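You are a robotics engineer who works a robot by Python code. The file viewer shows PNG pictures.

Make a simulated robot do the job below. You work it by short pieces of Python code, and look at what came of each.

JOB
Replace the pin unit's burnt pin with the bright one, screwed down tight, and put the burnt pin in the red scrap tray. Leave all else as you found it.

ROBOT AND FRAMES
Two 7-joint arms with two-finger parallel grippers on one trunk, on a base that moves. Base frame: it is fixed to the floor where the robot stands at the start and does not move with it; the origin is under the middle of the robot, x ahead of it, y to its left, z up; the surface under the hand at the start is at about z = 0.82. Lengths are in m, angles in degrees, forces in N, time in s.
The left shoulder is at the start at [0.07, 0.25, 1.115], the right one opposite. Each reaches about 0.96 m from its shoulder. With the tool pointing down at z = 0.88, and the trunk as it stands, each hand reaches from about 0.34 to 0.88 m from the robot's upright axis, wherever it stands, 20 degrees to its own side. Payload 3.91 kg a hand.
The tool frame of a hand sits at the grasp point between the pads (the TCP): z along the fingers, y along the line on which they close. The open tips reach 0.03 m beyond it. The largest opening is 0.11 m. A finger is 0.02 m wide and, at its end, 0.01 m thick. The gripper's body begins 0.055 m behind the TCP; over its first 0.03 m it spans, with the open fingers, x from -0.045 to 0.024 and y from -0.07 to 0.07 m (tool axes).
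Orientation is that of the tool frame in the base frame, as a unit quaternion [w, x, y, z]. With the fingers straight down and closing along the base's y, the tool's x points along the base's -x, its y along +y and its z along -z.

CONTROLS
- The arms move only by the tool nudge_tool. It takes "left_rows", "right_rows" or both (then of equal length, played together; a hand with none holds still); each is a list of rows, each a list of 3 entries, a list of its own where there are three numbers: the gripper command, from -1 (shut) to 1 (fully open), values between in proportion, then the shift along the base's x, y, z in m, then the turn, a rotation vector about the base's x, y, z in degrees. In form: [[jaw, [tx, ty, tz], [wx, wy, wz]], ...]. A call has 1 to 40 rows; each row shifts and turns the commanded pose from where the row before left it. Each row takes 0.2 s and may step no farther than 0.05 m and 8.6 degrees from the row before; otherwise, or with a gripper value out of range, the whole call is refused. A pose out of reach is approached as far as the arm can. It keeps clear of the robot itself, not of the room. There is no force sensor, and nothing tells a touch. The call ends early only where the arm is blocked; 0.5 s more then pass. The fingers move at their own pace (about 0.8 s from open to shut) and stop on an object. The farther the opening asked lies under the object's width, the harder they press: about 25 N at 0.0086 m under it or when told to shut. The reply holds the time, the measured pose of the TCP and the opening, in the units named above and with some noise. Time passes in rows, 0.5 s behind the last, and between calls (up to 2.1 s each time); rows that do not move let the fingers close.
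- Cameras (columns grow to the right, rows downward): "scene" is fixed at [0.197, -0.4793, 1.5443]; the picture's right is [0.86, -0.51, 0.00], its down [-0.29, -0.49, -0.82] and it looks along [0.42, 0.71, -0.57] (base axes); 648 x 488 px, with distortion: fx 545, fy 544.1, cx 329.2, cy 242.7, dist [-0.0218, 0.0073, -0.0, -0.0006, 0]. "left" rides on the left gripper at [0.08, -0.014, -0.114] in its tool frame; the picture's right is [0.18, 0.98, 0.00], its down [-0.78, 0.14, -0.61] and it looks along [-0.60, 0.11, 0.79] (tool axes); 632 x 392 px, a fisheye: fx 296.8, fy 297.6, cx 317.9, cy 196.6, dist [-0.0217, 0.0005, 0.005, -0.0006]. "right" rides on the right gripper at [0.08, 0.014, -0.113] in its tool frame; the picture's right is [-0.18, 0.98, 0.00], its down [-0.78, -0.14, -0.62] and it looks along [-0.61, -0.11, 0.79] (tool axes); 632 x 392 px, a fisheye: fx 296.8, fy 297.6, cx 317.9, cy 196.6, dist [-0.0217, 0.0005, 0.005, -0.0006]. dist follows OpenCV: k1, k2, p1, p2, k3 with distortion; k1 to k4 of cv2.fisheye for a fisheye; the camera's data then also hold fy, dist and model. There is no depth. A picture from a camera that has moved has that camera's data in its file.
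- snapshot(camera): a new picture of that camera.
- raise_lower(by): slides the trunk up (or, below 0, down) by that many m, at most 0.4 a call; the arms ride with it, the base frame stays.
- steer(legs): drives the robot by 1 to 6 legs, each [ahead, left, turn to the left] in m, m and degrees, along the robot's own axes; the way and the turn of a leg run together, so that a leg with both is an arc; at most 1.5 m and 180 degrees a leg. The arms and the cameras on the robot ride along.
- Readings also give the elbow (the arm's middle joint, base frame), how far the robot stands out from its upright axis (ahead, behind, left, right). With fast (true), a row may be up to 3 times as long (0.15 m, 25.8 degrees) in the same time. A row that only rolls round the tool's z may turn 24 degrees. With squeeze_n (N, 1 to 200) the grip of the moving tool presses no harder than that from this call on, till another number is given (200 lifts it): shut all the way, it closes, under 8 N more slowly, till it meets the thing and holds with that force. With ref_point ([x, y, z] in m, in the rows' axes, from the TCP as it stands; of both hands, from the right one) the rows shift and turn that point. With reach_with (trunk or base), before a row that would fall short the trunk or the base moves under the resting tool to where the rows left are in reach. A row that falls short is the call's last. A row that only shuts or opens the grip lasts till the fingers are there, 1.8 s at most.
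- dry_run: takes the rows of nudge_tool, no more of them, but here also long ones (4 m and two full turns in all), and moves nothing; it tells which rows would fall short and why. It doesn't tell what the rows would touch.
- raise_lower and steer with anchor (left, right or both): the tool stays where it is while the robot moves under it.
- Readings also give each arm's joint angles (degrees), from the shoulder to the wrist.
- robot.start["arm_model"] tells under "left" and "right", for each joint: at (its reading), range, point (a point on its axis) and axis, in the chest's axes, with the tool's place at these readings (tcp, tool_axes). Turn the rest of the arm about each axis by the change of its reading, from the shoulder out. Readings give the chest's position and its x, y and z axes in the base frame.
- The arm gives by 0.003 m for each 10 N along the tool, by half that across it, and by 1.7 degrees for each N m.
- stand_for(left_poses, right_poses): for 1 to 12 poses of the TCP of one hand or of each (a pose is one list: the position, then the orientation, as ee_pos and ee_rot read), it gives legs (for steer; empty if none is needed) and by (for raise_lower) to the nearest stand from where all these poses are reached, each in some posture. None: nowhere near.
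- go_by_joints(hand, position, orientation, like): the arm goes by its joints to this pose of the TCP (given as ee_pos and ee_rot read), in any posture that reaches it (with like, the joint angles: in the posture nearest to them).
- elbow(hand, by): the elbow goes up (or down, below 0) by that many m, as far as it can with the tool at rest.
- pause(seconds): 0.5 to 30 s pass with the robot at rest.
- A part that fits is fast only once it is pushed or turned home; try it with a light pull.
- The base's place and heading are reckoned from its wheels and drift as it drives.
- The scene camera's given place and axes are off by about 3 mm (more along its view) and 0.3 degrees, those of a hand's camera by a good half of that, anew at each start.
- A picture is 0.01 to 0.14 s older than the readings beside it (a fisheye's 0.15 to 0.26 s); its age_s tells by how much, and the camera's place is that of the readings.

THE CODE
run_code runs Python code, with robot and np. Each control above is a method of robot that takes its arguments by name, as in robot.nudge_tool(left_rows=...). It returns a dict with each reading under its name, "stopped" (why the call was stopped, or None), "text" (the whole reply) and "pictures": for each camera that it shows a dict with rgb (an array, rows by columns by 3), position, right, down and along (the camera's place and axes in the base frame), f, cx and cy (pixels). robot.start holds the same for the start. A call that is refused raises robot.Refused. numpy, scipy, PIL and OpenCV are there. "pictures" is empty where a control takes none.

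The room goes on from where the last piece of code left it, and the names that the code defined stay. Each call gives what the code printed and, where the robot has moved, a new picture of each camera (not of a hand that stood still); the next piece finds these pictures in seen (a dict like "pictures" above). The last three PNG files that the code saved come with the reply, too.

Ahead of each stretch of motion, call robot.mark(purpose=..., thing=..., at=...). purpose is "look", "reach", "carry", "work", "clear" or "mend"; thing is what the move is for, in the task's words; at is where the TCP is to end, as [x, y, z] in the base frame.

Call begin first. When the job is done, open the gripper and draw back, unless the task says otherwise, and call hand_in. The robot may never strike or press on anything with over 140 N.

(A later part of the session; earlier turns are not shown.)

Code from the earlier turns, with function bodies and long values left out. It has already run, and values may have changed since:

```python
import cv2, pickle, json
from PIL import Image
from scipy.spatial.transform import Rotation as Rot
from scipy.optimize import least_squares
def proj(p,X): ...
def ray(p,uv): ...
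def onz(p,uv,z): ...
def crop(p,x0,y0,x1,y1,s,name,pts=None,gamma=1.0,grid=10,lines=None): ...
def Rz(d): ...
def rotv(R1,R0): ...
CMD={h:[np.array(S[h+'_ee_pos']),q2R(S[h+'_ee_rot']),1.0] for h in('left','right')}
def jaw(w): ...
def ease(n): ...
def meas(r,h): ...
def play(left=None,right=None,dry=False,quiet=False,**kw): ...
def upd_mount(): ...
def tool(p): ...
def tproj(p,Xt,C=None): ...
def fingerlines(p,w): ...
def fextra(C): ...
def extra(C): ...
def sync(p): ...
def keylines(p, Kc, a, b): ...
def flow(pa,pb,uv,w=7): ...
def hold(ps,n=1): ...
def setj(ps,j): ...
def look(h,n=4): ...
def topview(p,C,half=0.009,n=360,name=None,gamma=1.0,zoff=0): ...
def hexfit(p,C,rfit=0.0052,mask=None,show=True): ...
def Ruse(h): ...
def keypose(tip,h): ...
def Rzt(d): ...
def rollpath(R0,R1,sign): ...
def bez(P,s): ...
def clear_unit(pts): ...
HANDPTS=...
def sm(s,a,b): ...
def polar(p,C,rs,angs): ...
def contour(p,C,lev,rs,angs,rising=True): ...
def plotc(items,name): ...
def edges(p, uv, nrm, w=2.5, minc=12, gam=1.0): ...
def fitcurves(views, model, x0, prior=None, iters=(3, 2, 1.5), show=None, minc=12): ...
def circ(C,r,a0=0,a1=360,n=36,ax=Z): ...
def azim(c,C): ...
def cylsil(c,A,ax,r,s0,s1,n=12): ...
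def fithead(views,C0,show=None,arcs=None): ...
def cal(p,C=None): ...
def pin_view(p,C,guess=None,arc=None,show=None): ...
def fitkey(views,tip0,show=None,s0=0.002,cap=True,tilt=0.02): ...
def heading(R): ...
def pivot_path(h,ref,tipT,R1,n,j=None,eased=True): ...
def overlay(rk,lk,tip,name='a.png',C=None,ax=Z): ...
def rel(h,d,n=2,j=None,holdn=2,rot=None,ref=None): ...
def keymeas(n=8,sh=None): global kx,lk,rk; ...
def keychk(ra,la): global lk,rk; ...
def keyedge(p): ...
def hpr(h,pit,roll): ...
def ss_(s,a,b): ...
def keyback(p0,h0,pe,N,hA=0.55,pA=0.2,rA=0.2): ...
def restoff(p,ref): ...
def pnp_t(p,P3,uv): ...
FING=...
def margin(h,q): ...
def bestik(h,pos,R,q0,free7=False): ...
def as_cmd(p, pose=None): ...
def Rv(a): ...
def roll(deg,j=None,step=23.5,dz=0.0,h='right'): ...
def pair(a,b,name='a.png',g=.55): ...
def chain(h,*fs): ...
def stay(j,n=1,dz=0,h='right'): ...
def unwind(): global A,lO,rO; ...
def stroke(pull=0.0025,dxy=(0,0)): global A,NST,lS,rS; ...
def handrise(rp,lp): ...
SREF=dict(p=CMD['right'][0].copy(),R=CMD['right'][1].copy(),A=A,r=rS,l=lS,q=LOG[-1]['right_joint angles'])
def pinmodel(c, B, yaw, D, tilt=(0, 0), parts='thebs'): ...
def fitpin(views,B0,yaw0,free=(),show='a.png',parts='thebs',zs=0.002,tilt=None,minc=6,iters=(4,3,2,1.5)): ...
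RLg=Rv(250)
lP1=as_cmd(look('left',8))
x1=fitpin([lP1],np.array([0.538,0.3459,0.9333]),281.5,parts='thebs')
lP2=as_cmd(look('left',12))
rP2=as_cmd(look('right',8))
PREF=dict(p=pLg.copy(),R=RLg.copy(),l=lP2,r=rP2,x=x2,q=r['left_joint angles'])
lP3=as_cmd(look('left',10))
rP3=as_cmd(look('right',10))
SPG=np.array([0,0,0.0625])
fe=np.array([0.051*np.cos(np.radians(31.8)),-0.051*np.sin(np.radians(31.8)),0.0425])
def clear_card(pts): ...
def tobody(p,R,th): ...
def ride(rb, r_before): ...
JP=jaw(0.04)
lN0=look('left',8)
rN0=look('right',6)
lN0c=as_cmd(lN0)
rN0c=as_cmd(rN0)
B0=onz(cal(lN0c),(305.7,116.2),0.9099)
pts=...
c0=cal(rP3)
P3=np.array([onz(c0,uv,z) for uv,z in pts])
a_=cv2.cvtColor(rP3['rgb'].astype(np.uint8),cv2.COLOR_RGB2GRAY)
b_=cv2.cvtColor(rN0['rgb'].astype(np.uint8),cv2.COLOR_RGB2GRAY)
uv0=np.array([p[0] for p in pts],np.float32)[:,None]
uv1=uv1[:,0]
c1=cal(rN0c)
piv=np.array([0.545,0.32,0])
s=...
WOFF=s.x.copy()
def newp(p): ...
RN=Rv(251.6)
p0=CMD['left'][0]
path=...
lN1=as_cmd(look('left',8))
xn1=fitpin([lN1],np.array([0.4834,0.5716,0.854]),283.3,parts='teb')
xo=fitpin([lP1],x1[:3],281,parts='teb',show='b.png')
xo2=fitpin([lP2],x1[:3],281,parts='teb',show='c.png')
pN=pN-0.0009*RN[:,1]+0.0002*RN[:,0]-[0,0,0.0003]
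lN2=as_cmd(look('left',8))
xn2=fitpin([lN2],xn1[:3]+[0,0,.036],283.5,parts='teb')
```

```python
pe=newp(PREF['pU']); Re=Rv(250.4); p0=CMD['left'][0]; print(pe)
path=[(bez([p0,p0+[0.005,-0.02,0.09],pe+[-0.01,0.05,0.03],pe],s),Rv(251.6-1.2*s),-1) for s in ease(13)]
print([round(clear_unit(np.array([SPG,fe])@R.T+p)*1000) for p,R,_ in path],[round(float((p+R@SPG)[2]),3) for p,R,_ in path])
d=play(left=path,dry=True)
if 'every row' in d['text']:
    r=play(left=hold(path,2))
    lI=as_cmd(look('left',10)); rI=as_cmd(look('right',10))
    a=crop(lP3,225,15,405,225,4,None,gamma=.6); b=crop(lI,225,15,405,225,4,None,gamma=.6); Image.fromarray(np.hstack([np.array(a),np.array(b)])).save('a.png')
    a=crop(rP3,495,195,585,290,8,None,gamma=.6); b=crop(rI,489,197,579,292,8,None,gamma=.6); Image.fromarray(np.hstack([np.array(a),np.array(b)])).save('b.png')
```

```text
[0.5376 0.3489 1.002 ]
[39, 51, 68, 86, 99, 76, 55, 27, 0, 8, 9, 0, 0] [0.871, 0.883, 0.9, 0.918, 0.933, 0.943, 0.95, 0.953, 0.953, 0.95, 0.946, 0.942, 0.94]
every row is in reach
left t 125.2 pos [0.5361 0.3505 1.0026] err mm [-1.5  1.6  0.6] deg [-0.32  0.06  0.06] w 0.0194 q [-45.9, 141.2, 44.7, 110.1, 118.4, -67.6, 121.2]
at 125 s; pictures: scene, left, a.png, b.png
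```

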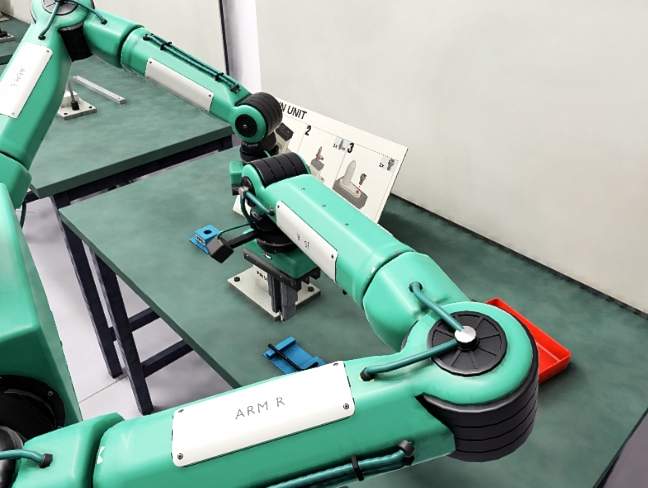

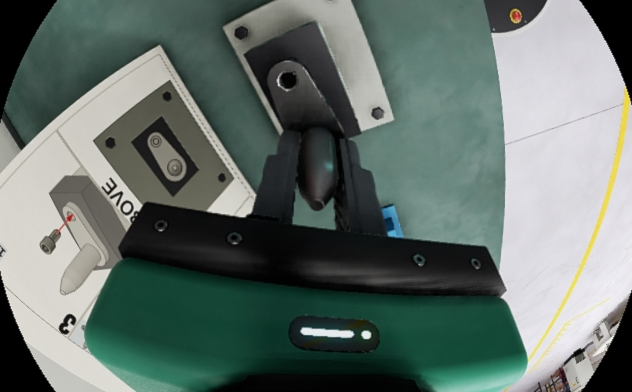

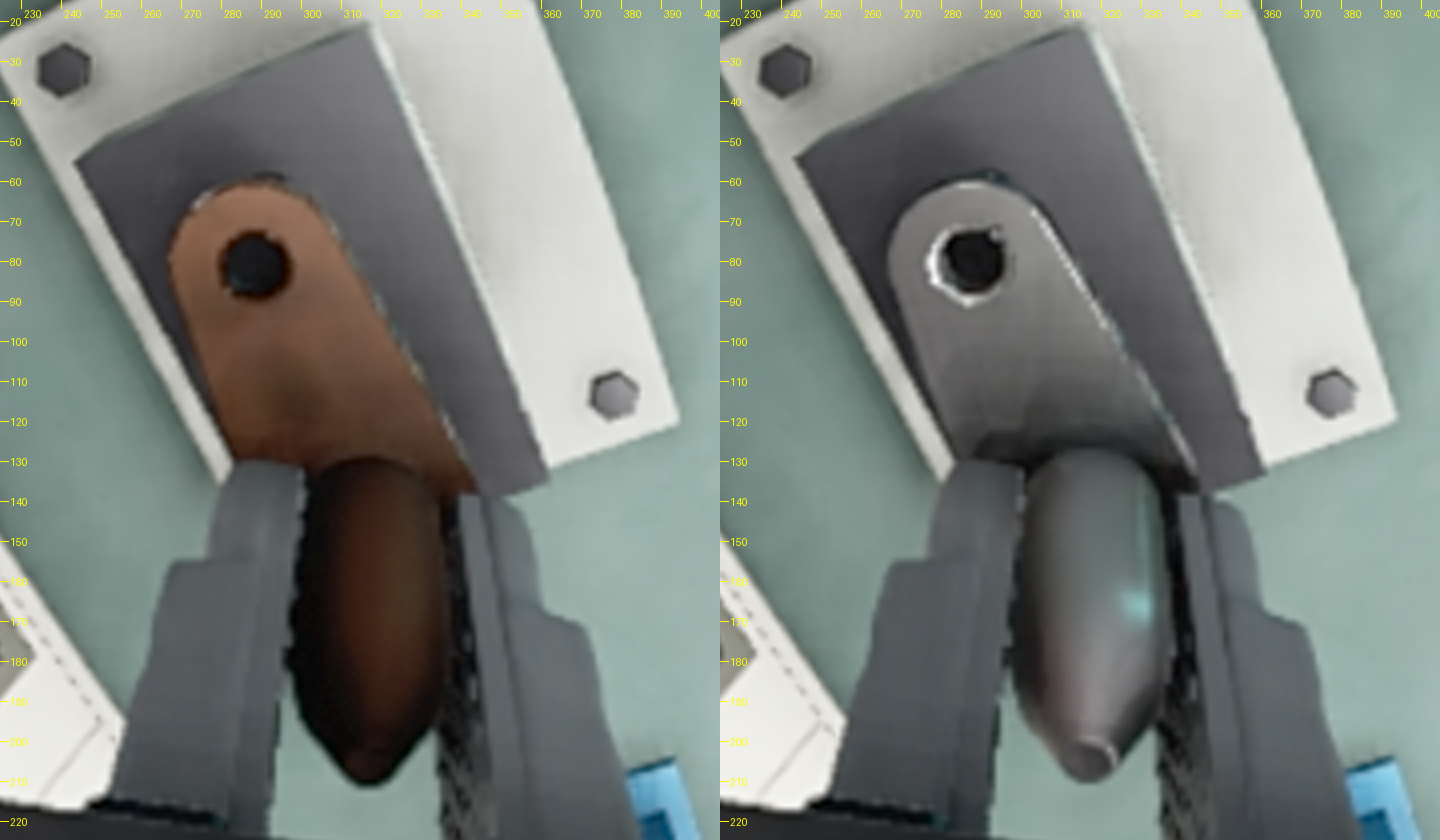

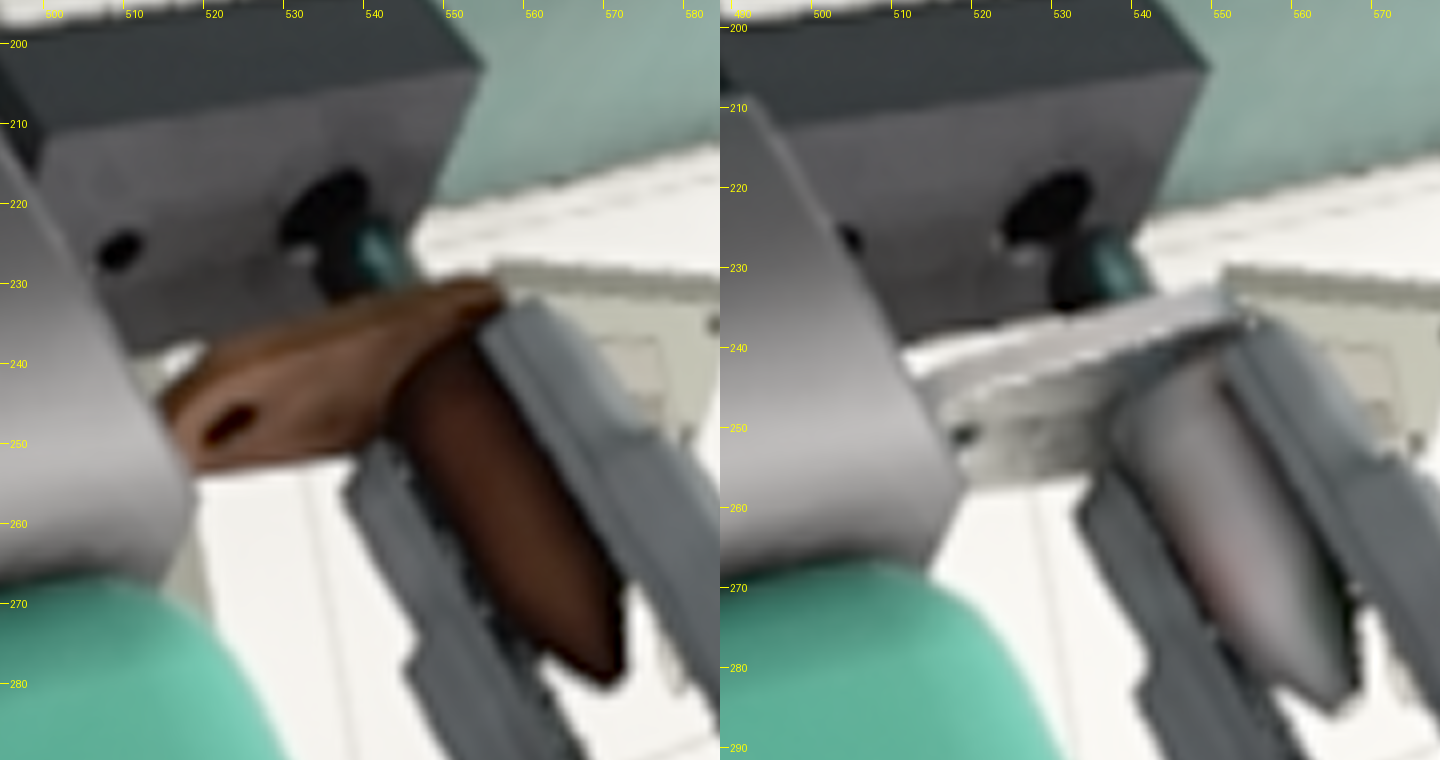

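```python
def relpose(ref,new,pts,rot=False,w=7,init=(0,0)):
    # hand's shift (and turn) against the room, from picture ref to picture new; in ref's axes
    c=cal(ref); P3=np.array([onz(c,uv,z) for uv,z in pts]); t,R=tool(ref)
    a_=cv2.cvtColor(np.clip(ref['rgb'],0,255).astype(np.uint8),cv2.COLOR_RGB2GRAY); b_=cv2.cvtColor(np.clip(new['rgb']*ref['rgb'].mean()/new['rgb'].mean(),0,255).astype(np.uint8),cv2.COLOR_RGB2GRAY)
    uv0=np.array([p[0] for p in pts],np.float32)[:,None]; uv1,_,_=cv2.calcOpticalFlowPyrLK(a_,b_,uv0,uv0+np.float32(init),winSize=(2*w+1,2*w+1),maxLevel=1,flags=cv2.OPTFLOW_USE_INITIAL_FLOW); uv1=uv1[:,0]
    def f(x):
        Rr=Rot.from_rotvec(x[3:]*10).as_matrix(); return np.r_[((proj(c,(P3-t-x[:3])@Rr+t)-uv1)/0.15).ravel(),x[3:5]*10/np.radians(0.3 if rot else 0.001)]
    s=least_squares(f,np.zeros(6),x_scale=.001,loss='soft_l1')
    print('flow',np.round(uv1-uv0[:,0],2).tolist()); print('shift mm',np.round(s.x[:3]*1000,2),'turn deg',np.round(np.degrees(s.x[3:]*10),2),'rms px',round(float(np.sqrt(np.mean(s.fun[:-2]**2))*.15),2))
    return s.x[:3],s.x[3:]*10
LPTS=[((243.5,55),.928),((317,21),.928),((362,134.5),.928),((240.5,32),.836),((378,113),.836),((394.5,120),.8315),((222,26),.8315),((160,45),.822),((164,97),.85),((221,178),.85),((109,144),.92)]
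dq,dr=relpose(lP3,lI,LPTS[:8],rot=True)
dq0,dr0=relpose(lP3,lI,LPTS[:8])
```

```text
flow [[0.18000000715255737, -0.8199999928474426], [-0.3100000023841858, -0.05999999865889549], [-0.8500000238418579, -0.6899999976158142], [0.4699999988079071, 0.3100000023841858], [-0.5, -0.5099999904632568], [-0.6200000047683716, -0.4300000071525574], [0.7699999809265137, 0.5600000023841858], [1.1399999856948853, 0.2199999988079071]]
shift mm [-0.37  0.24  2.27] turn deg [-0.24 -0.05 -0.06] rms px 0.2
flow [[0.18000000715255737, -0.8199999928474426], [-0.3100000023841858, -0.05999999865889549], [-0.8500000238418579, -0.6899999976158142], [0.4699999988079071, 0.3100000023841858], [-0.5, -0.5099999904632568], [-0.6200000047683716, -0.4300000071525574], [0.7699999809265137, 0.5600000023841858], [1.1399999856948853, 0.2199999988079071]]
shift mm [-0.23 -0.42  2.3 ] turn deg [-0.   -0.   -0.05] rms px 0.31
at 125 s; pictures: none, as the robot has not moved
```

```python
robot.mark(purpose='carry',thing='bright pin into its bore',at=[float(a) for a in newp(PREF['p'])])
p0=CMD['left'][0]; R0=CMD['left'][1]; dxy=np.array([0.0003,0.0001,0])
path=[(p0+dxy*min(1,(i+1)/2)-[0,0,d],R0,-1) for i,d in enumerate((0.003,0.007,0.010,0.0125,0.015,0.017,0.018))]
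r=play(left=hold(path,1))
lI2=as_cmd(look('left',8)); rI2=as_cmd(look('right',8))
print('pin in hand',np.array(flow(lI,lI2,(288,81),10))-(288,81),np.array(flow(lI,lI2,(317,203),7))-(317,203))
def relpose2(ref,new,pts,guess,**k):
    c=cal(ref); P3=np.array([onz(c,uv,z) for uv,z in pts]); init=(proj(c,P3-guess)-proj(c,P3))[:,None]
    return relpose(ref,new,pts,init=init,**k)
relpose2(lP3,lI2,LPTS[:6],np.array([0,0,-.016]),rot=True)
crop(rI2,489,197,579,292,8,'a.png',gamma=.6)
```

```text
left t 126.9 pos [0.5386 0.3487 0.9854] err mm [ 0.7 -0.3  1.4] deg [-0.12 -0.23 -0.03] w 0.0194 q [-47.3, 141.7, 43.8, 110.5, 116.7, -65.5, 122.0]
pin in hand [-0.018  0.013] [ 0.0022 -0.0973]
flow [[-4.269999980926514, 3.7899999618530273], [0.6800000071525574, 0.8700000047683716], [3.4100000858306885, 7.199999809265137], [-3.119999885559082, 1.75], [3.890000104904175, 5.53000020980835], [4.730000019073486, 5.829999923706055]]
shift mm [  0.29   0.67 -13.77] turn deg [-0.38 -0.31 -0.15] rms px 0.49
at 127 s; pictures: scene, left, a.png
```

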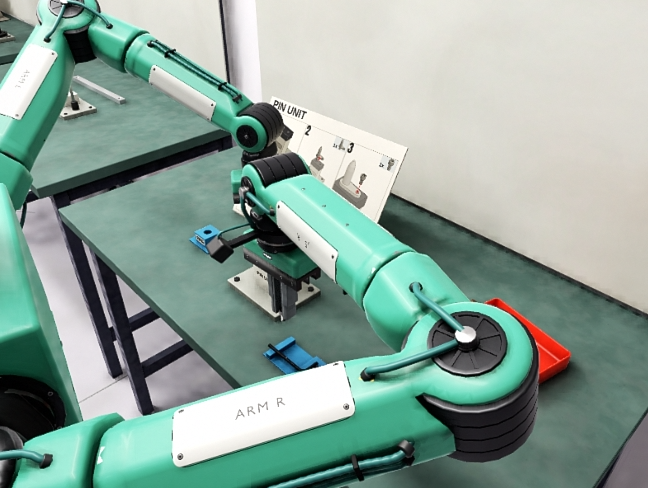

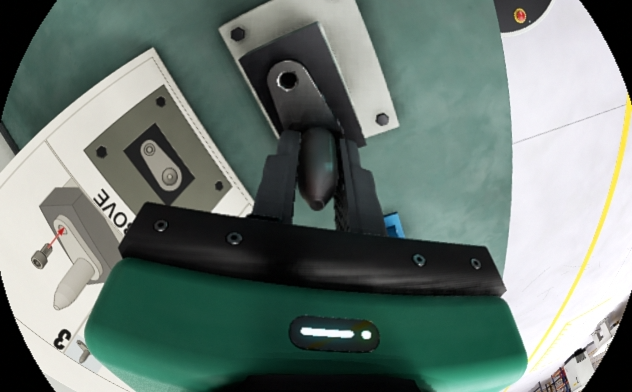

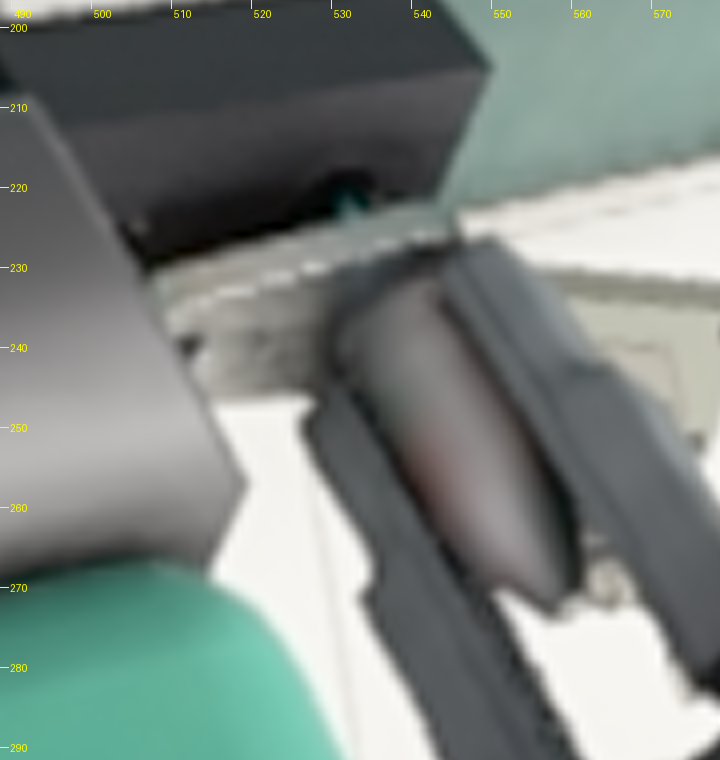

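```python
def drop_seen(ra,rb,uv,zt,d):
    c=cal(ra); r_=ray(c,uv); o=np.asarray(c['position']); P=o+r_*(zt-o[2])/r_[2] if False else None
    t=CMD['left'][0]; k=((t[:2]-o[:2])@r_[:2])/(r_[:2]@r_[:2]); P=o+k*r_
    e=proj(c,P-[0,0,d])[0]-proj(c,P)[0]
    a_=cv2.cvtColor(ra['rgb'].astype(np.uint8),cv2.COLOR_RGB2GRAY); b_=cv2.cvtColor(rb['rgb'].astype(np.uint8),cv2.COLOR_RGB2GRAY)
    u0=np.array([[uv]],np.float32); u1,_,_=cv2.calcOpticalFlowPyrLK(a_,b_,u0,u0+np.float32(e),winSize=(9,9),maxLevel=0,flags=cv2.OPTFLOW_USE_INITIAL_FLOW)
    f=u1[0,0]-uv; print('expected',np.round(e,2),'seen',np.round(f,2),'mm',round(float(f@e/(e@e)*d*1000),2))
drop_seen(rI,rI2,(565,284),0,.018); drop_seen(rI,rI2,(534,261),0,.018)
```

```text
expected [ -7.39 -13.33] seen [ -6.84 -12.02] mm 16.33
expected [ -6.72 -11.84] seen [ -6.85 -10.54] mm 16.58
at 127 s; pictures: none, as the robot has not moved
```

```python
def tool_view(p):
    # the same picture, with the tool frame turned upright as the world
    return as_cmd(p,(np.zeros(3),Rv(250)))
UD=dict(a0=-0.0215,a1=0.0625,b=0.025,pa0=-0.056,pa1=0.098,pb=0.06,pz=-0.0965)
def unit_lines(x,D):
    Rr=Rot.from_rotvec([x[4]*10,x[5]*10,0]).as_matrix()@Rz(x[3]*1000)
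    def seg(p,q,n=14): return np.linspace(np.array(p),np.array(q),n)@Rr.T+x[:3]
    # unit axes: x from the screw to the pin, origin at the bore's mouth
    a0,a1,b=D['a0']-.04,D['a1']-.04,D['b']; q0,q1,pb,pz=D['pa0']-.04,D['pa1']-.04,D['pb'],D['pz']
    return [seg((a0+.003,-b,0),(-.004,-b,0)),seg((a0+.003,b,0),(a1-.008,b,0),18),seg((a0,-b+.004,0),(a0,b-.003,0)),
            seg((q0+.008,-pb,pz),(q0+.09,-pb,pz)),seg((q0+.03,pb,pz),(q1-.004,pb,pz),18),seg((q1,pb-.004,pz),(q1,pb-.025,pz),8)]
def fitunit(p,z0,free=(),show=None,tilt=0.4):
    def m(x,i,c):
        D=dict(UD); D.update({k:x[6+j] for j,k in enumerate(free)}); return unit_lines(x,D)
    x0=np.r_[-.0008,.0002,z0,.1025,0,0,[UD[k] for k in free]]
    x,e=fitcurves([tool_view(p)],m,x0,lambda x:np.r_[x[4:6]*10/np.radians(tilt),(x[6:]-x0[6:])/0.002,(x[2]-z0)/.004],iters=(4,3,2,1.5),show=show,minc=5)
    print('bore',np.round(x[:3]*1000,2),'yaw',round(x[3]*1000,2),'tilt',np.round(np.degrees(x[4:6]*10),2),{k:round(float(x[6+j])*1000,2) for j,k in enumerate(free)},'rms',round(e,2)); return x
x=fitunit(lP2,-.0425,free=('a0','b','pa1','pb'),show='a.png')
```

```text
bore [ -1.12   0.77 -41.03] yaw 102.84 tilt [ 0.28 -0.06] {'a0': -22.94, 'b': 25.03, 'pa1': 99.35, 'pb': 59.42} rms 0.32
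at 127 s; pictures: a.png
```

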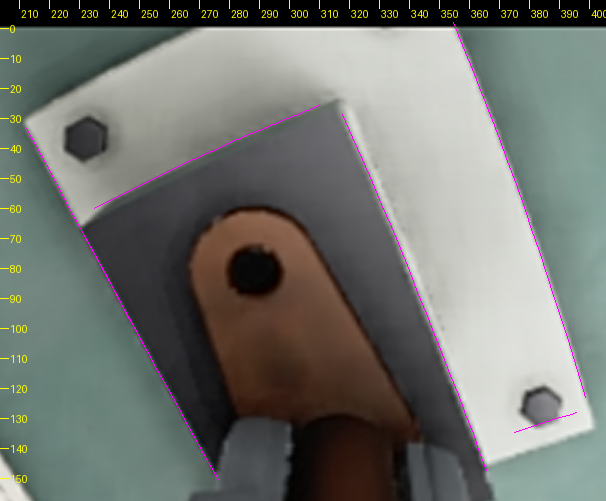

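```python
PT=[((243.5,55),.928),((317,21),.928),((240.5,32),.836),((378,113),.836),((394.5,120),.8315),((222,26),.8315)]
import io,contextlib
for rot in(False,True):
    print('rot',rot)
    for n,p,g in(('seated old',lP2,-.032),('now',lI2,-.015),('before',lI,.002)):
        b=io.StringIO()
        with contextlib.redirect_stdout(b): relpose2(lP3,p,PT,np.array([0,0,g]),rot=rot,w=6)
        print(n,b.getvalue().split('\n')[1])
drop_seen(rP3,rP2,(570,278),0,.032); drop_seen(rP3,rP2,(539,256),0,.032)
a=crop(rP2,505,195,565,245,12,None,gamma=.5); b=crop(rI2,499,197,559,247,12,None,gamma=.5); Image.fromarray(np.hstack([np.array(a),np.array(b)])).save('b.png')
```

```text
rot False
seated old shift mm [  0.28  -0.29 -31.36] turn deg [-0.   -0.   -0.16] rms px 1.16
now shift mm [  1.11   0.18 -15.26] turn deg [-0.   -0.   -0.18] rms px 0.33
before shift mm [-0.2  -0.19  1.97] turn deg [-0.   -0.   -0.02] rms px 0.28
rot True
seated old shift mm [  0.21  -0.03 -31.32] turn deg [-0.12 -0.04 -0.15] rms px 1.19
now shift mm [  0.64   0.66 -14.91] turn deg [-0.26 -0.15 -0.2 ] rms px 0.14
before shift mm [-0.18  0.33  2.4 ] turn deg [-0.27  0.02 -0.07] rms px 0.17
expected [-13.14 -22.41] seen [-11.53 -20.71] mm 29.19
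expected [-11.9  -19.88] seen [ -9.72 -15.07] mm 24.75
at 127 s; pictures: b.png
```

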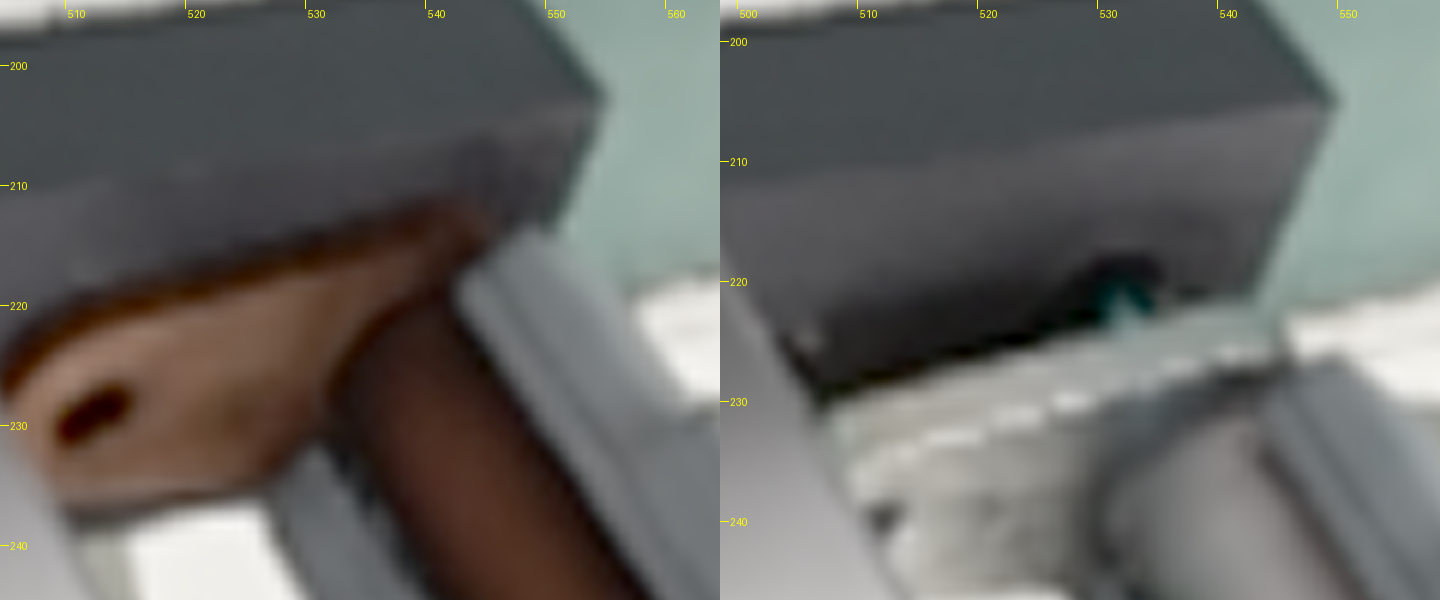

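```python
p0,R0,_=CMD['left']; dxy=np.array([-0.0006,-0.0003,0])
r=play(left=hold([(p0+dxy-[0,0,d],R0,-1) for d in(0.001,0.004,0.007)],2))
lI3=as_cmd(look('left',8)); rI3=as_cmd(look('right',8))
print('pin in hand',np.array(flow(lI,lI3,(288,81),10))-(288,81),np.array(flow(lI,lI3,(317,203),7))-(317,203))
relpose2(lP3,lI3,PT[:5],np.array([0,0,-.022]),rot=True,w=6); drop_seen(rI2,rI3,(557,272),0,.007)
```

```text
left t 128.0 pos [0.5373 0.3492 0.9769] err mm [-0.   0.5 -0.1] deg [-0.06 -0.32 -0.03] w 0.0194 q [-47.8, 141.9, 43.3, 110.8, 116.0, -64.6, 122.5]
pin in hand [-0.0277  0.0125] [ 0.1067 -0.0932]
flow [[-8.180000305175781, 7.019999980926514], [0.6800000071525574, 1.8200000524520874], [-5.679999828338623, 2.9200000762939453], [5.230000019073486, 8.9399995803833], [6.639999866485596, 9.529999732971191]]
shift mm [  0.65   0.59 -23.41] turn deg [-0.24 -0.09 -0.17] rms px 0.18
expected [-2.85 -5.03] seen [-2.98 -5.85] mm 7.93
at 128 s; pictures: scene, left
```

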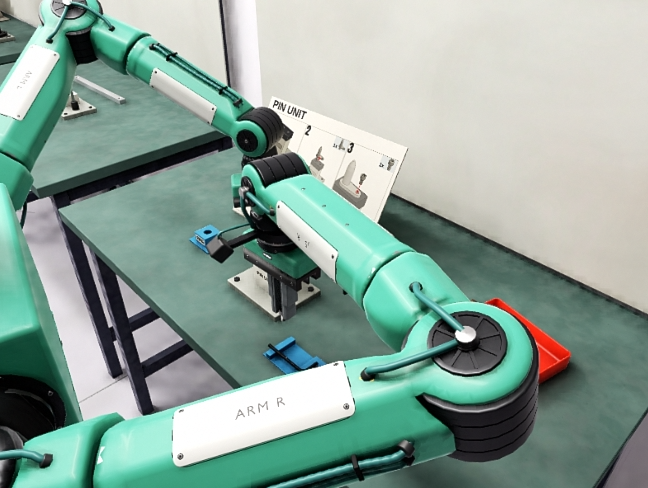

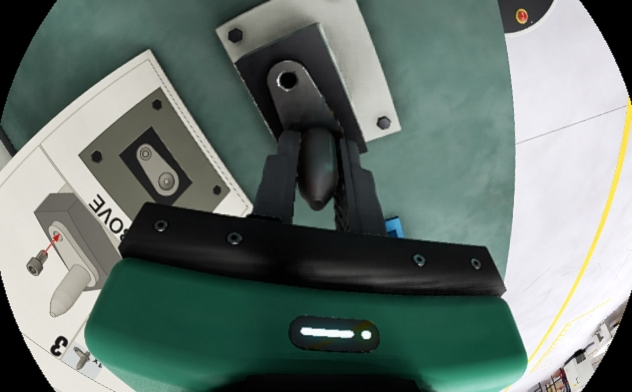

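```python
p0,R0,_=CMD['left']
r=play(left=hold([(p0-[0,0,d],R0,-1) for d in(0.003,0.006,0.0085,0.010)],2))
lI4=as_cmd(look('left',16)); rI4=as_cmd(look('right',8))
print('pin in hand',np.array(flow(lI,lI4,(288,81),10))-(288,81),np.array(flow(lI,lI4,(317,203),7))-(317,203))
P2=[((231,66),.928),((317,23.5),.928),((232.3,36.5),.836),((384,126),.836),((401.5,133),.8315),((212,31),.8315),((368,157),.928)]
relpose(lP2,lI4,P2,rot=True,w=6)
a=crop(lP2,255,50,320,115,11,None,gamma=.45); b=crop(lI4,255,50,320,115,11,None,gamma=.45); Image.fromarray(np.hstack([np.array(a),np.array(b)])).save('a.png')
a=crop(rP2,505,195,565,245,12,None,gamma=.5); b=crop(rI4,499,197,559,247,12,None,gamma=.5); Image.fromarray(np.hstack([np.array(a),np.array(b)])).save('b.png')
```

```text
left t 129.3 pos [0.5385 0.35   0.9709] err mm [1.2 1.3 3.9] deg [-0.03 -0.16 -0.03] w 0.0194 q [-48.5, 142.1, 43.0, 110.8, 115.6, -63.9, 122.6]
pin in hand [-0.0594  0.0695] [ 0.1537 -0.1306]
flow [[0.3499999940395355, -1.090000033378601], [0.09000000357627869, -1.1699999570846558], [0.4099999964237213, -0.7400000095367432], [0.5899999737739563, -0.6399999856948853], [0.47999998927116394, -0.6499999761581421], [0.28999999165534973, -0.7300000190734863], [0.8100000023841858, -1.059999942779541]]
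shift mm [0.32 0.6  0.06] turn deg [-0.01 -0.08 -0.09] rms px 0.11
at 129 s; pictures: scene, left, a.png, b.png
```

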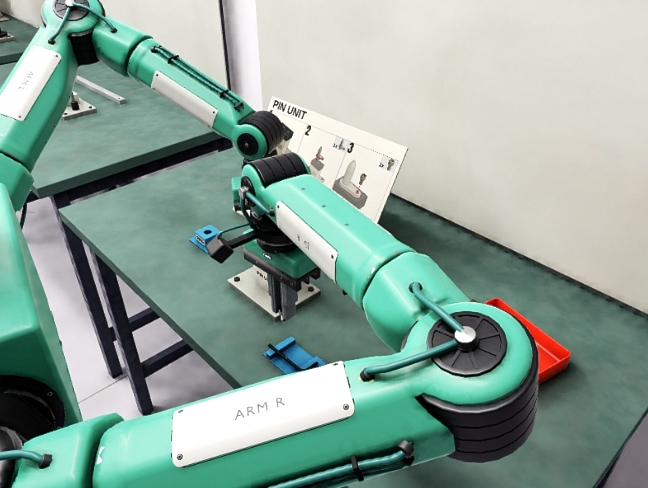

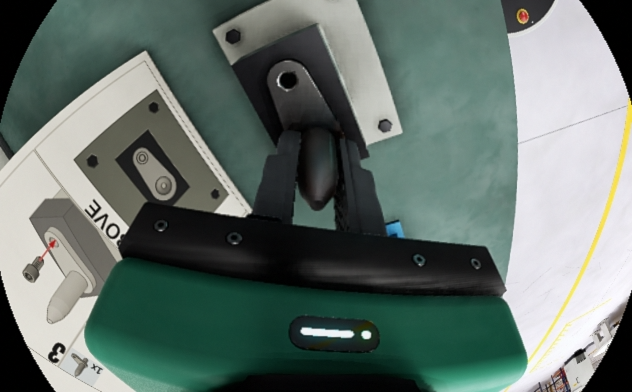

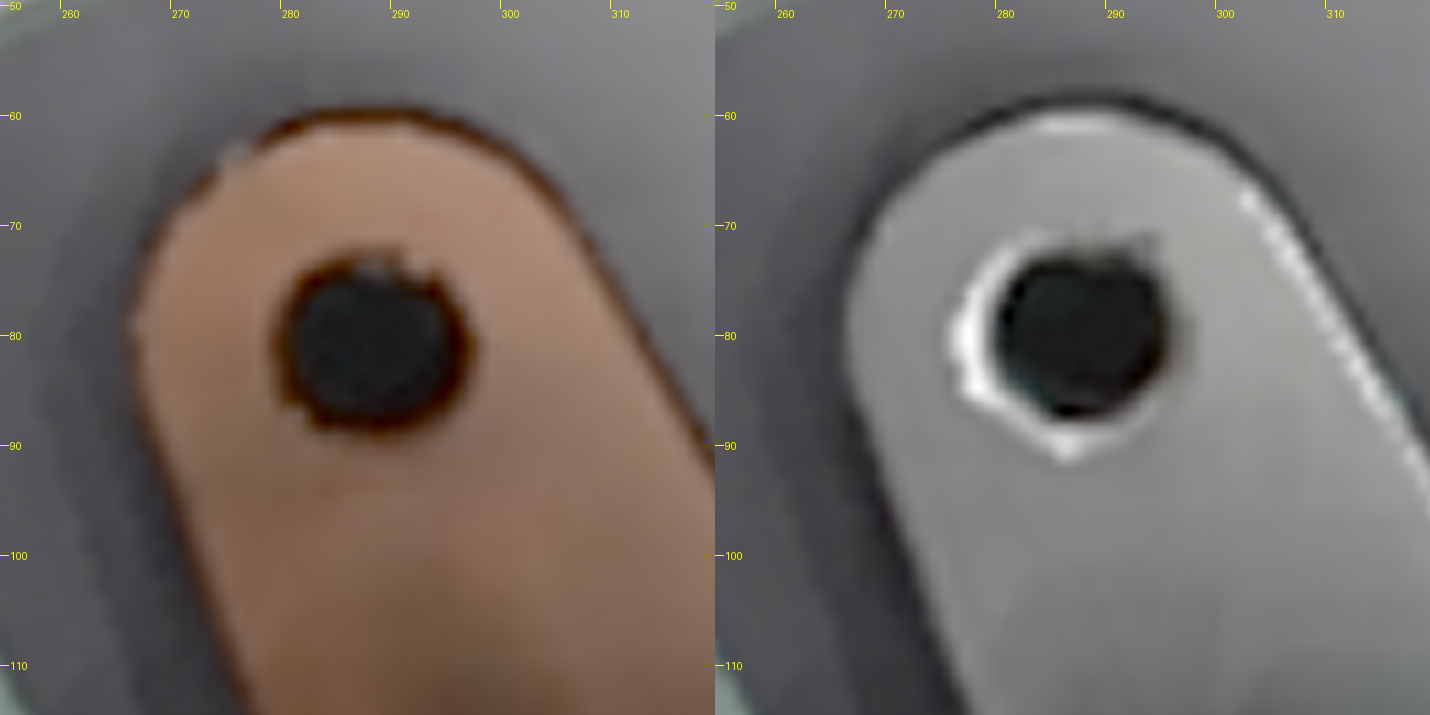

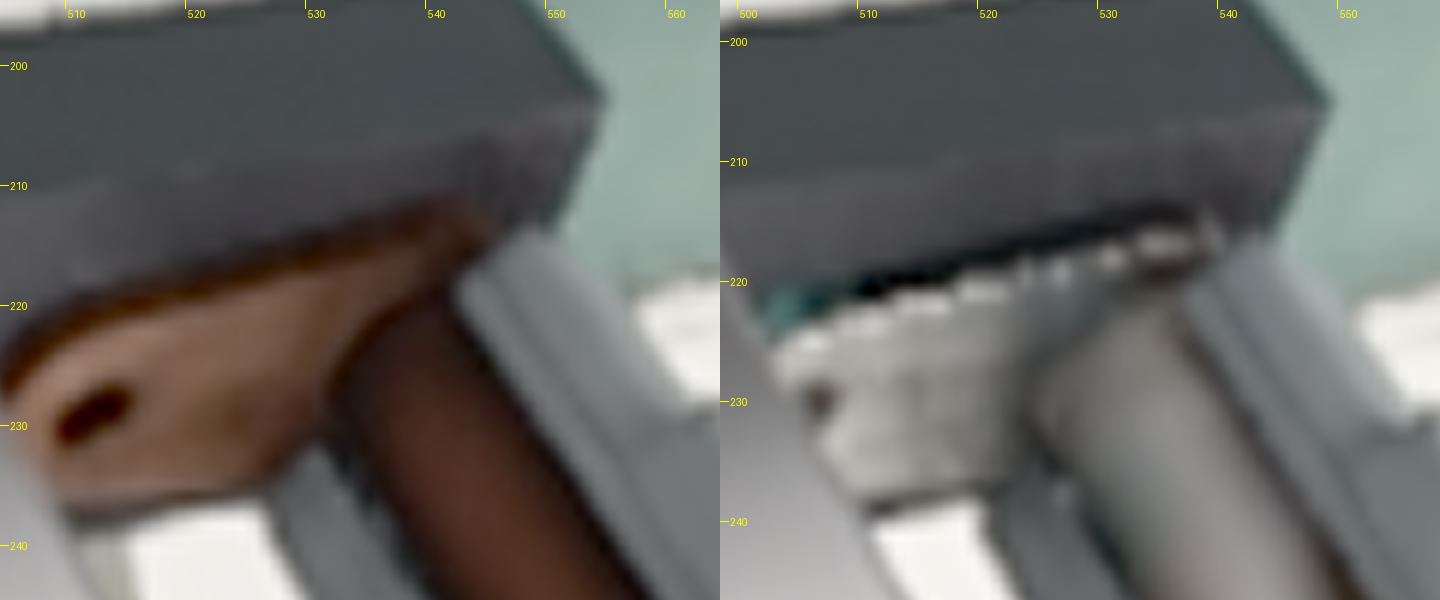

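```python
p0,R0,_=CMD['left']; pa=p0+[0,0,0.0025]; pW=np.array([0.46,0.505,1.0]); pup=pa+[0,0,0.035]
pl=[(pa,R0,-1),(pa,R0,JP),(pa,R0,JP)]+[(pa+[0,0,d],R0,JP) for d in(0.006,0.018,0.035)]
w=np.r_[np.ones(8),.75,.5,.25]; sN=np.cumsum(w)/w.sum()
pl+=[(bez([pup,pup+[-0.005,0.01,0.05],pW+[0.02,-0.05,0.03],pW],s),Rv(250.4-50.4*s),JP) for s in sN]
pe=newp(SREF['pU']); print(pe); q0=CMD['right'][0]
pr=[tuple(CMD['right'])]*10+[(bez([q0,pe+[0,-0.07,0.02],pe],s),Rv(196.6+(230.6-196.6)*s),-1) for s in ease(13)]
pr=hold(pr,2); pl=hold(pl,len(pr)-len(pl))
print([round(np.linalg.norm((a[0]-b[0])[:2])*1000) for a,b in zip(pl,pr)])
print([round(clear_unit(np.vstack([HANDPTS,FING*[1,1.5,1]])@R.T+p)*1000) for p,R,_ in pl])
print([round(float(p[2]-0.044),3) for p,R,_ in pr[-8:]])
d=play(left=pl,right=pr,dry=True)
if 'every row' in d['text']:
    robot.mark(purpose='carry',thing='screw to the flange hole',at=[float(a) for a in newp(SREF['p'])])
    r=play(left=pl,right=pr); A=230.6
    rV=as_cmd(look('right',12)); lV=as_cmd(look('left',12))
    a=crop(SREF['rU'],280,90,360,180,9,None,gamma=.5); b=crop(rV,280,90,360,180,9,None,gamma=.5); Image.fromarray(np.hstack([np.array(a),np.array(b)])).save('a.png')
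    crop(lV,0,80,110,170,9,'b.png',gamma=.7)
```

```text
[0.5472 0.3096 0.9897]
[272, 272, 272, 272, 272, 272, 277, 285, 298, 313, 322, 326, 325, 319, 310, 298, 283, 265, 249, 234, 224, 217, 214, 214, 214]
[3, 3, 3, 3, 3, 3, 0, 8, 13, 24, 43, 64, 84, 104, 116, 121, 122, 122, 122, 122, 122, 122, 122, 122, 122]
[0.959, 0.955, 0.952, 0.949, 0.947, 0.946, 0.946, 0.946]
every row is in reach
left t 135.0 pos [0.4591 0.508  0.9987] err mm [-0.9  3.  -1.3] deg [-0.34 -0.06  0.04] w 0.0402 q [-37.2, 111.5, 41.1, 119.4, 105.7, -83.0, 60.8]
right t 135.0 pos [0.5457 0.3088 0.9891] err mm [-1.5 -0.8 -0.6] deg [-0.31  0.11  0.22] w 0.0123 q [99.3, -7.7, -91.2, 71.9, -80.6, 90.6, -149.8]
at 135 s; pictures: scene, right, left, a.png, b.png
```

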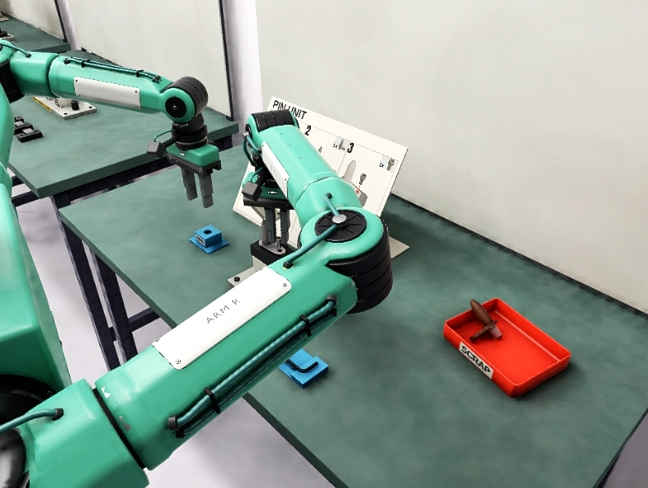

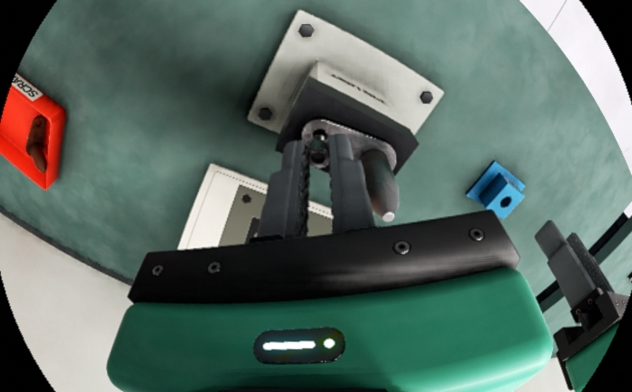

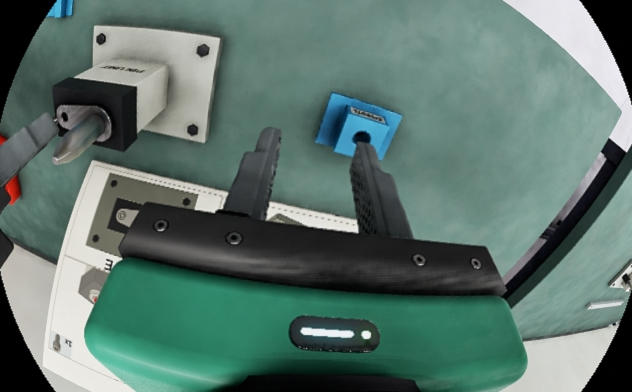

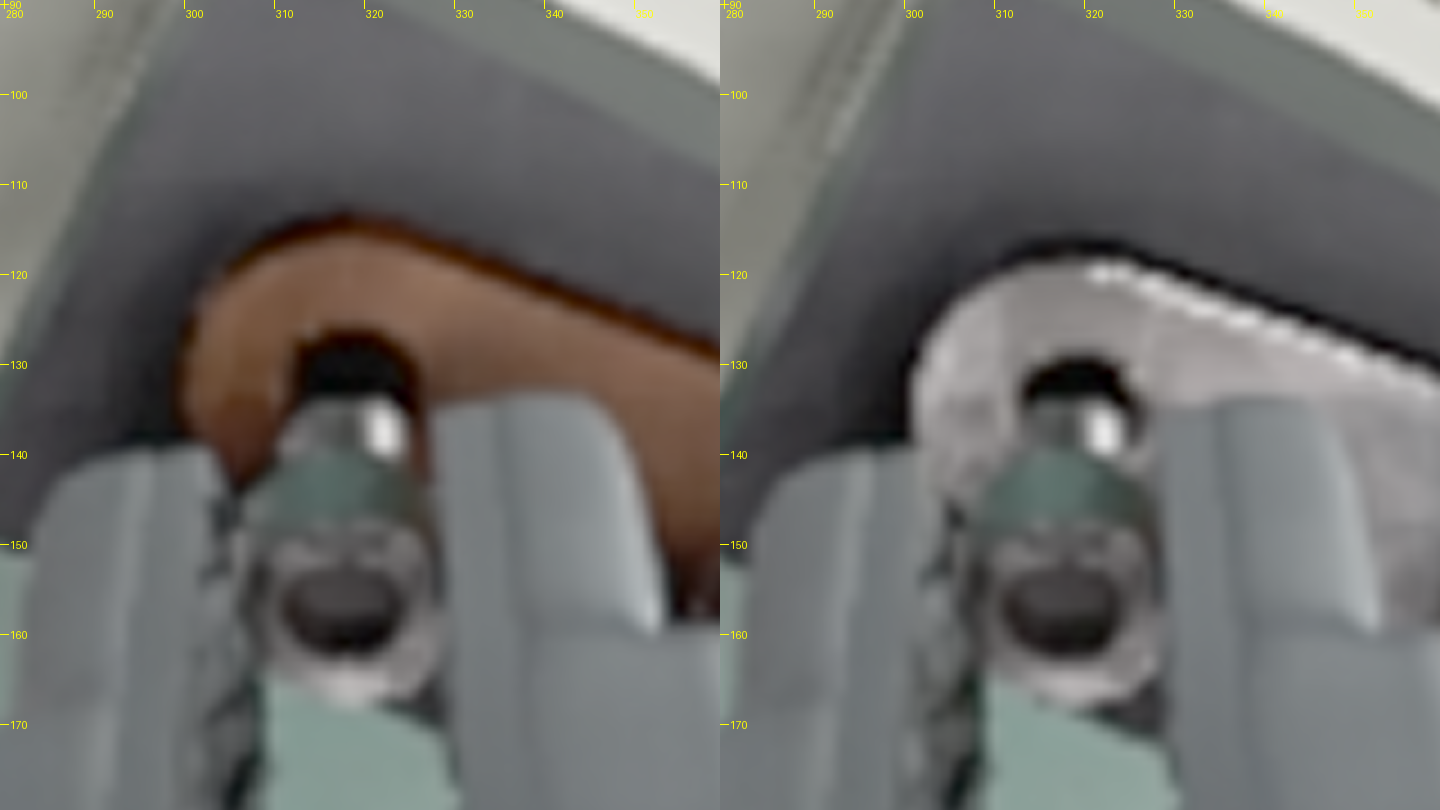

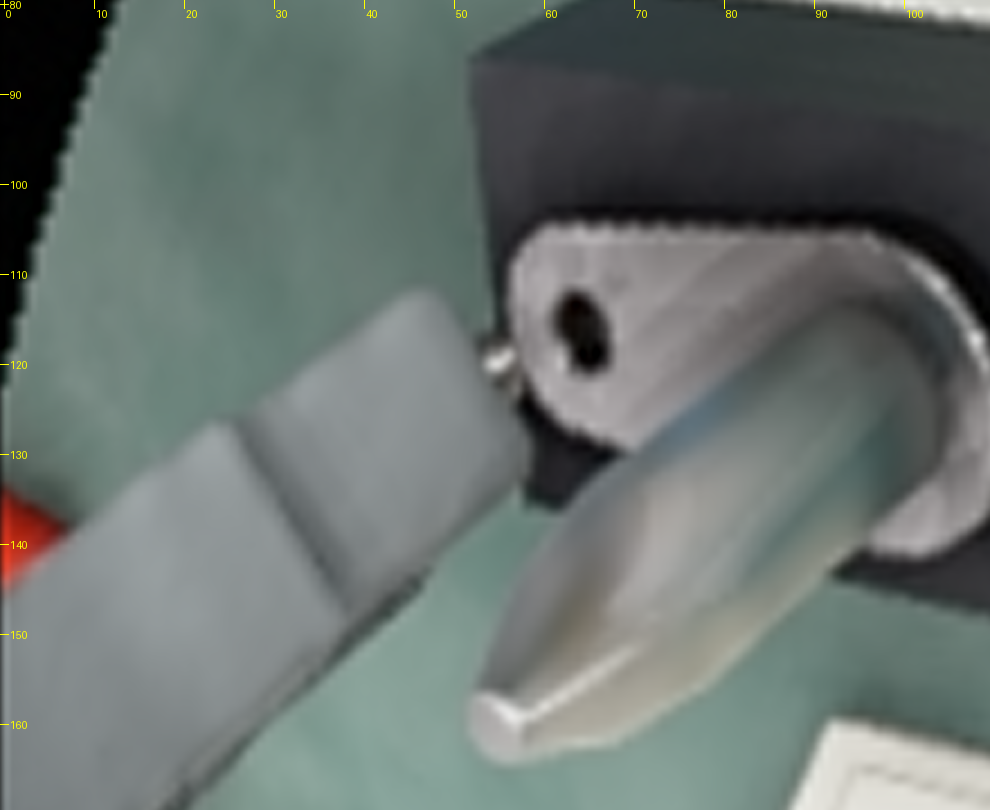

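```python
RP=[((306,27),.836),((427,95),.836),((265,111),.836),((445,89),.8315),((299,7),.8315),((247,119),.8315),((419,145),.928),((416,134),.908),((317,59),.8315),((276,141),.908)]
dq,dr=relpose(SREF['rU'],rV,RP,rot=True,w=6)
print('at the screw tip',(dq+np.cross(dr,[0,0,-.045]))*1000,'screw in hand',np.array(flow(SREF['rU'],rV,(318,157),9))-(318,157))
crop(SREF['rU'],230,0,460,180,5,'a.png',gamma=.6,pts=[p[0] for p in RP])
```

```text
flow [[0.3100000023841858, 2.609999895095825], [-0.75, 2.069999933242798], [0.3400000035762787, 2.0399999618530273], [-1.25, 2.0199999809265137], [0.3400000035762787, 2.5], [0.6299999952316284, 1.8600000143051147], [0.0, 1.9800000190734863], [-0.7699999809265137, 1.4800000190734863], [0.44999998807907104, 1.7999999523162842], [0.3400000035762787, 2.3299999237060547]]
shift mm [-1.05 -1.69  1.09] turn deg [0.01 0.29 0.08] rms px 0.27
at the screw tip [-1.2734 -1.6764  1.0876] screw in hand [0.0644 0.0863]
at 135 s; pictures: a.png
```

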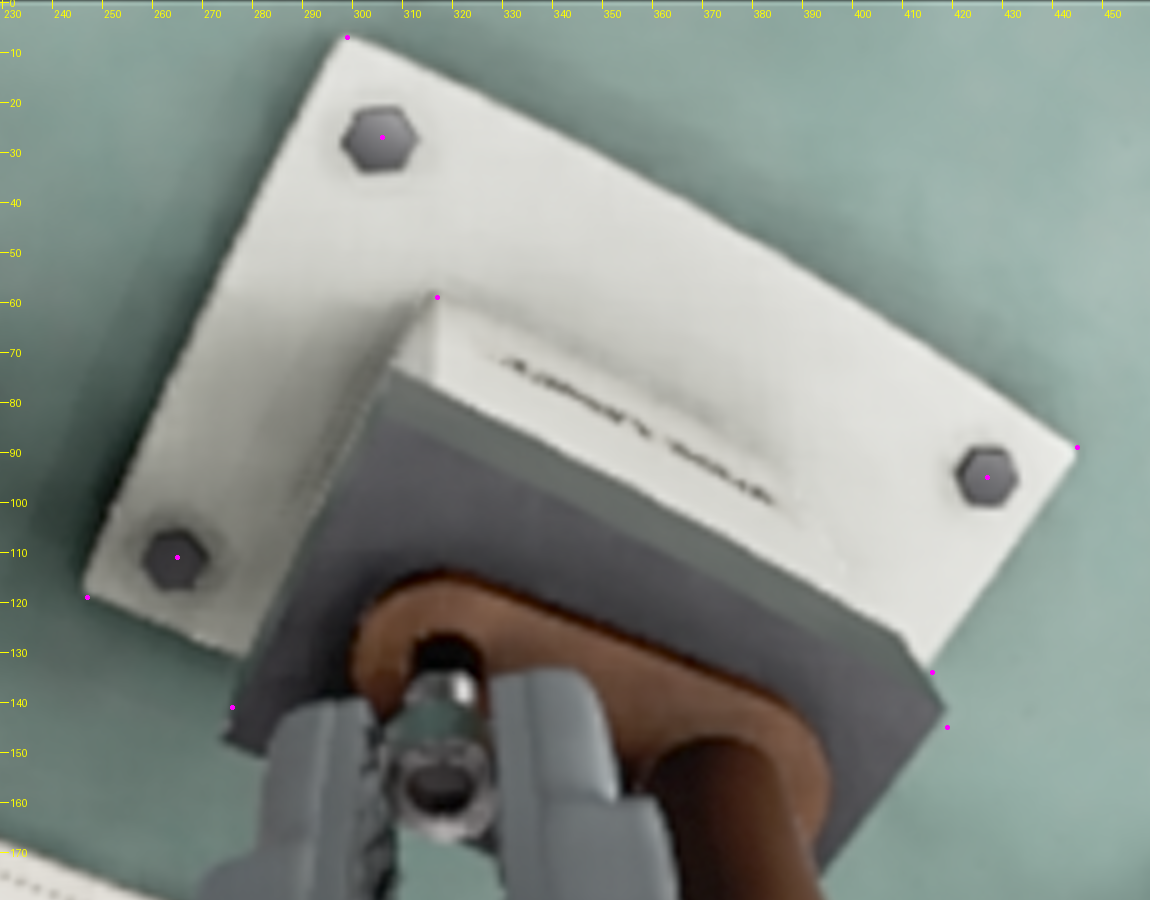

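```python
r=play(right=rel('right',[0.0011,0.0018,-0.0095],3,holdn=2))
rV2=as_cmd(look('right',12)); lV2=as_cmd(look('left',12))
relpose2(SREF['rU'],rV2,RP[:6],np.array([0,0,-.0085]),rot=True,w=6)
t,R,_=CMD['right']
axis=tproj(rV2,[[0,0,z] for z in(0.024,0.032,0.044,0.9802-0.9337+0.001)])
a=crop(rV2,290,105,350,175,12,None,gamma=.6,pts=axis)
b=crop(lV2,35,95,90,145,16,None,gamma=.7)
im=Image.new('RGB',(1610,840)); im.paste(a,(0,0)); im.paste(b,(725,0)); im.save('a.png')
print(axis,proj(cal(lV2),[[.547,.308,.9337],[.547,.308,.9537]]))
```

```text
right t 136.0 pos [0.5473 0.3092 0.9789] err mm [-1.  -2.2 -1.3] deg [-0.15  0.05  0.22] w 0.0123 q [98.5, -8.0, -91.7, 71.5, -81.1, 90.0, -150.1]
flow [[-1.149999976158142, 0.2800000011920929], [2.2799999713897705, 2.5], [-2.3299999237060547, 3.049999952316284], [2.369999885559082, 2.3299999237060547], [-1.350000023841858, -0.5199999809265137], [-2.2200000286102295, 3.130000114440918]]
shift mm [ 0.24  0.55 -8.74] turn deg [0.1  0.14 0.07] rms px 0.16
[[318.3291 158.4867]
 [318.2912 151.2337]
 [318.2395 141.4456]
 [318.2255 138.8114]] [[ 63.8552 117.2585]
 [ 49.4818 128.1233]]
at 136 s; pictures: scene, right, a.png
```

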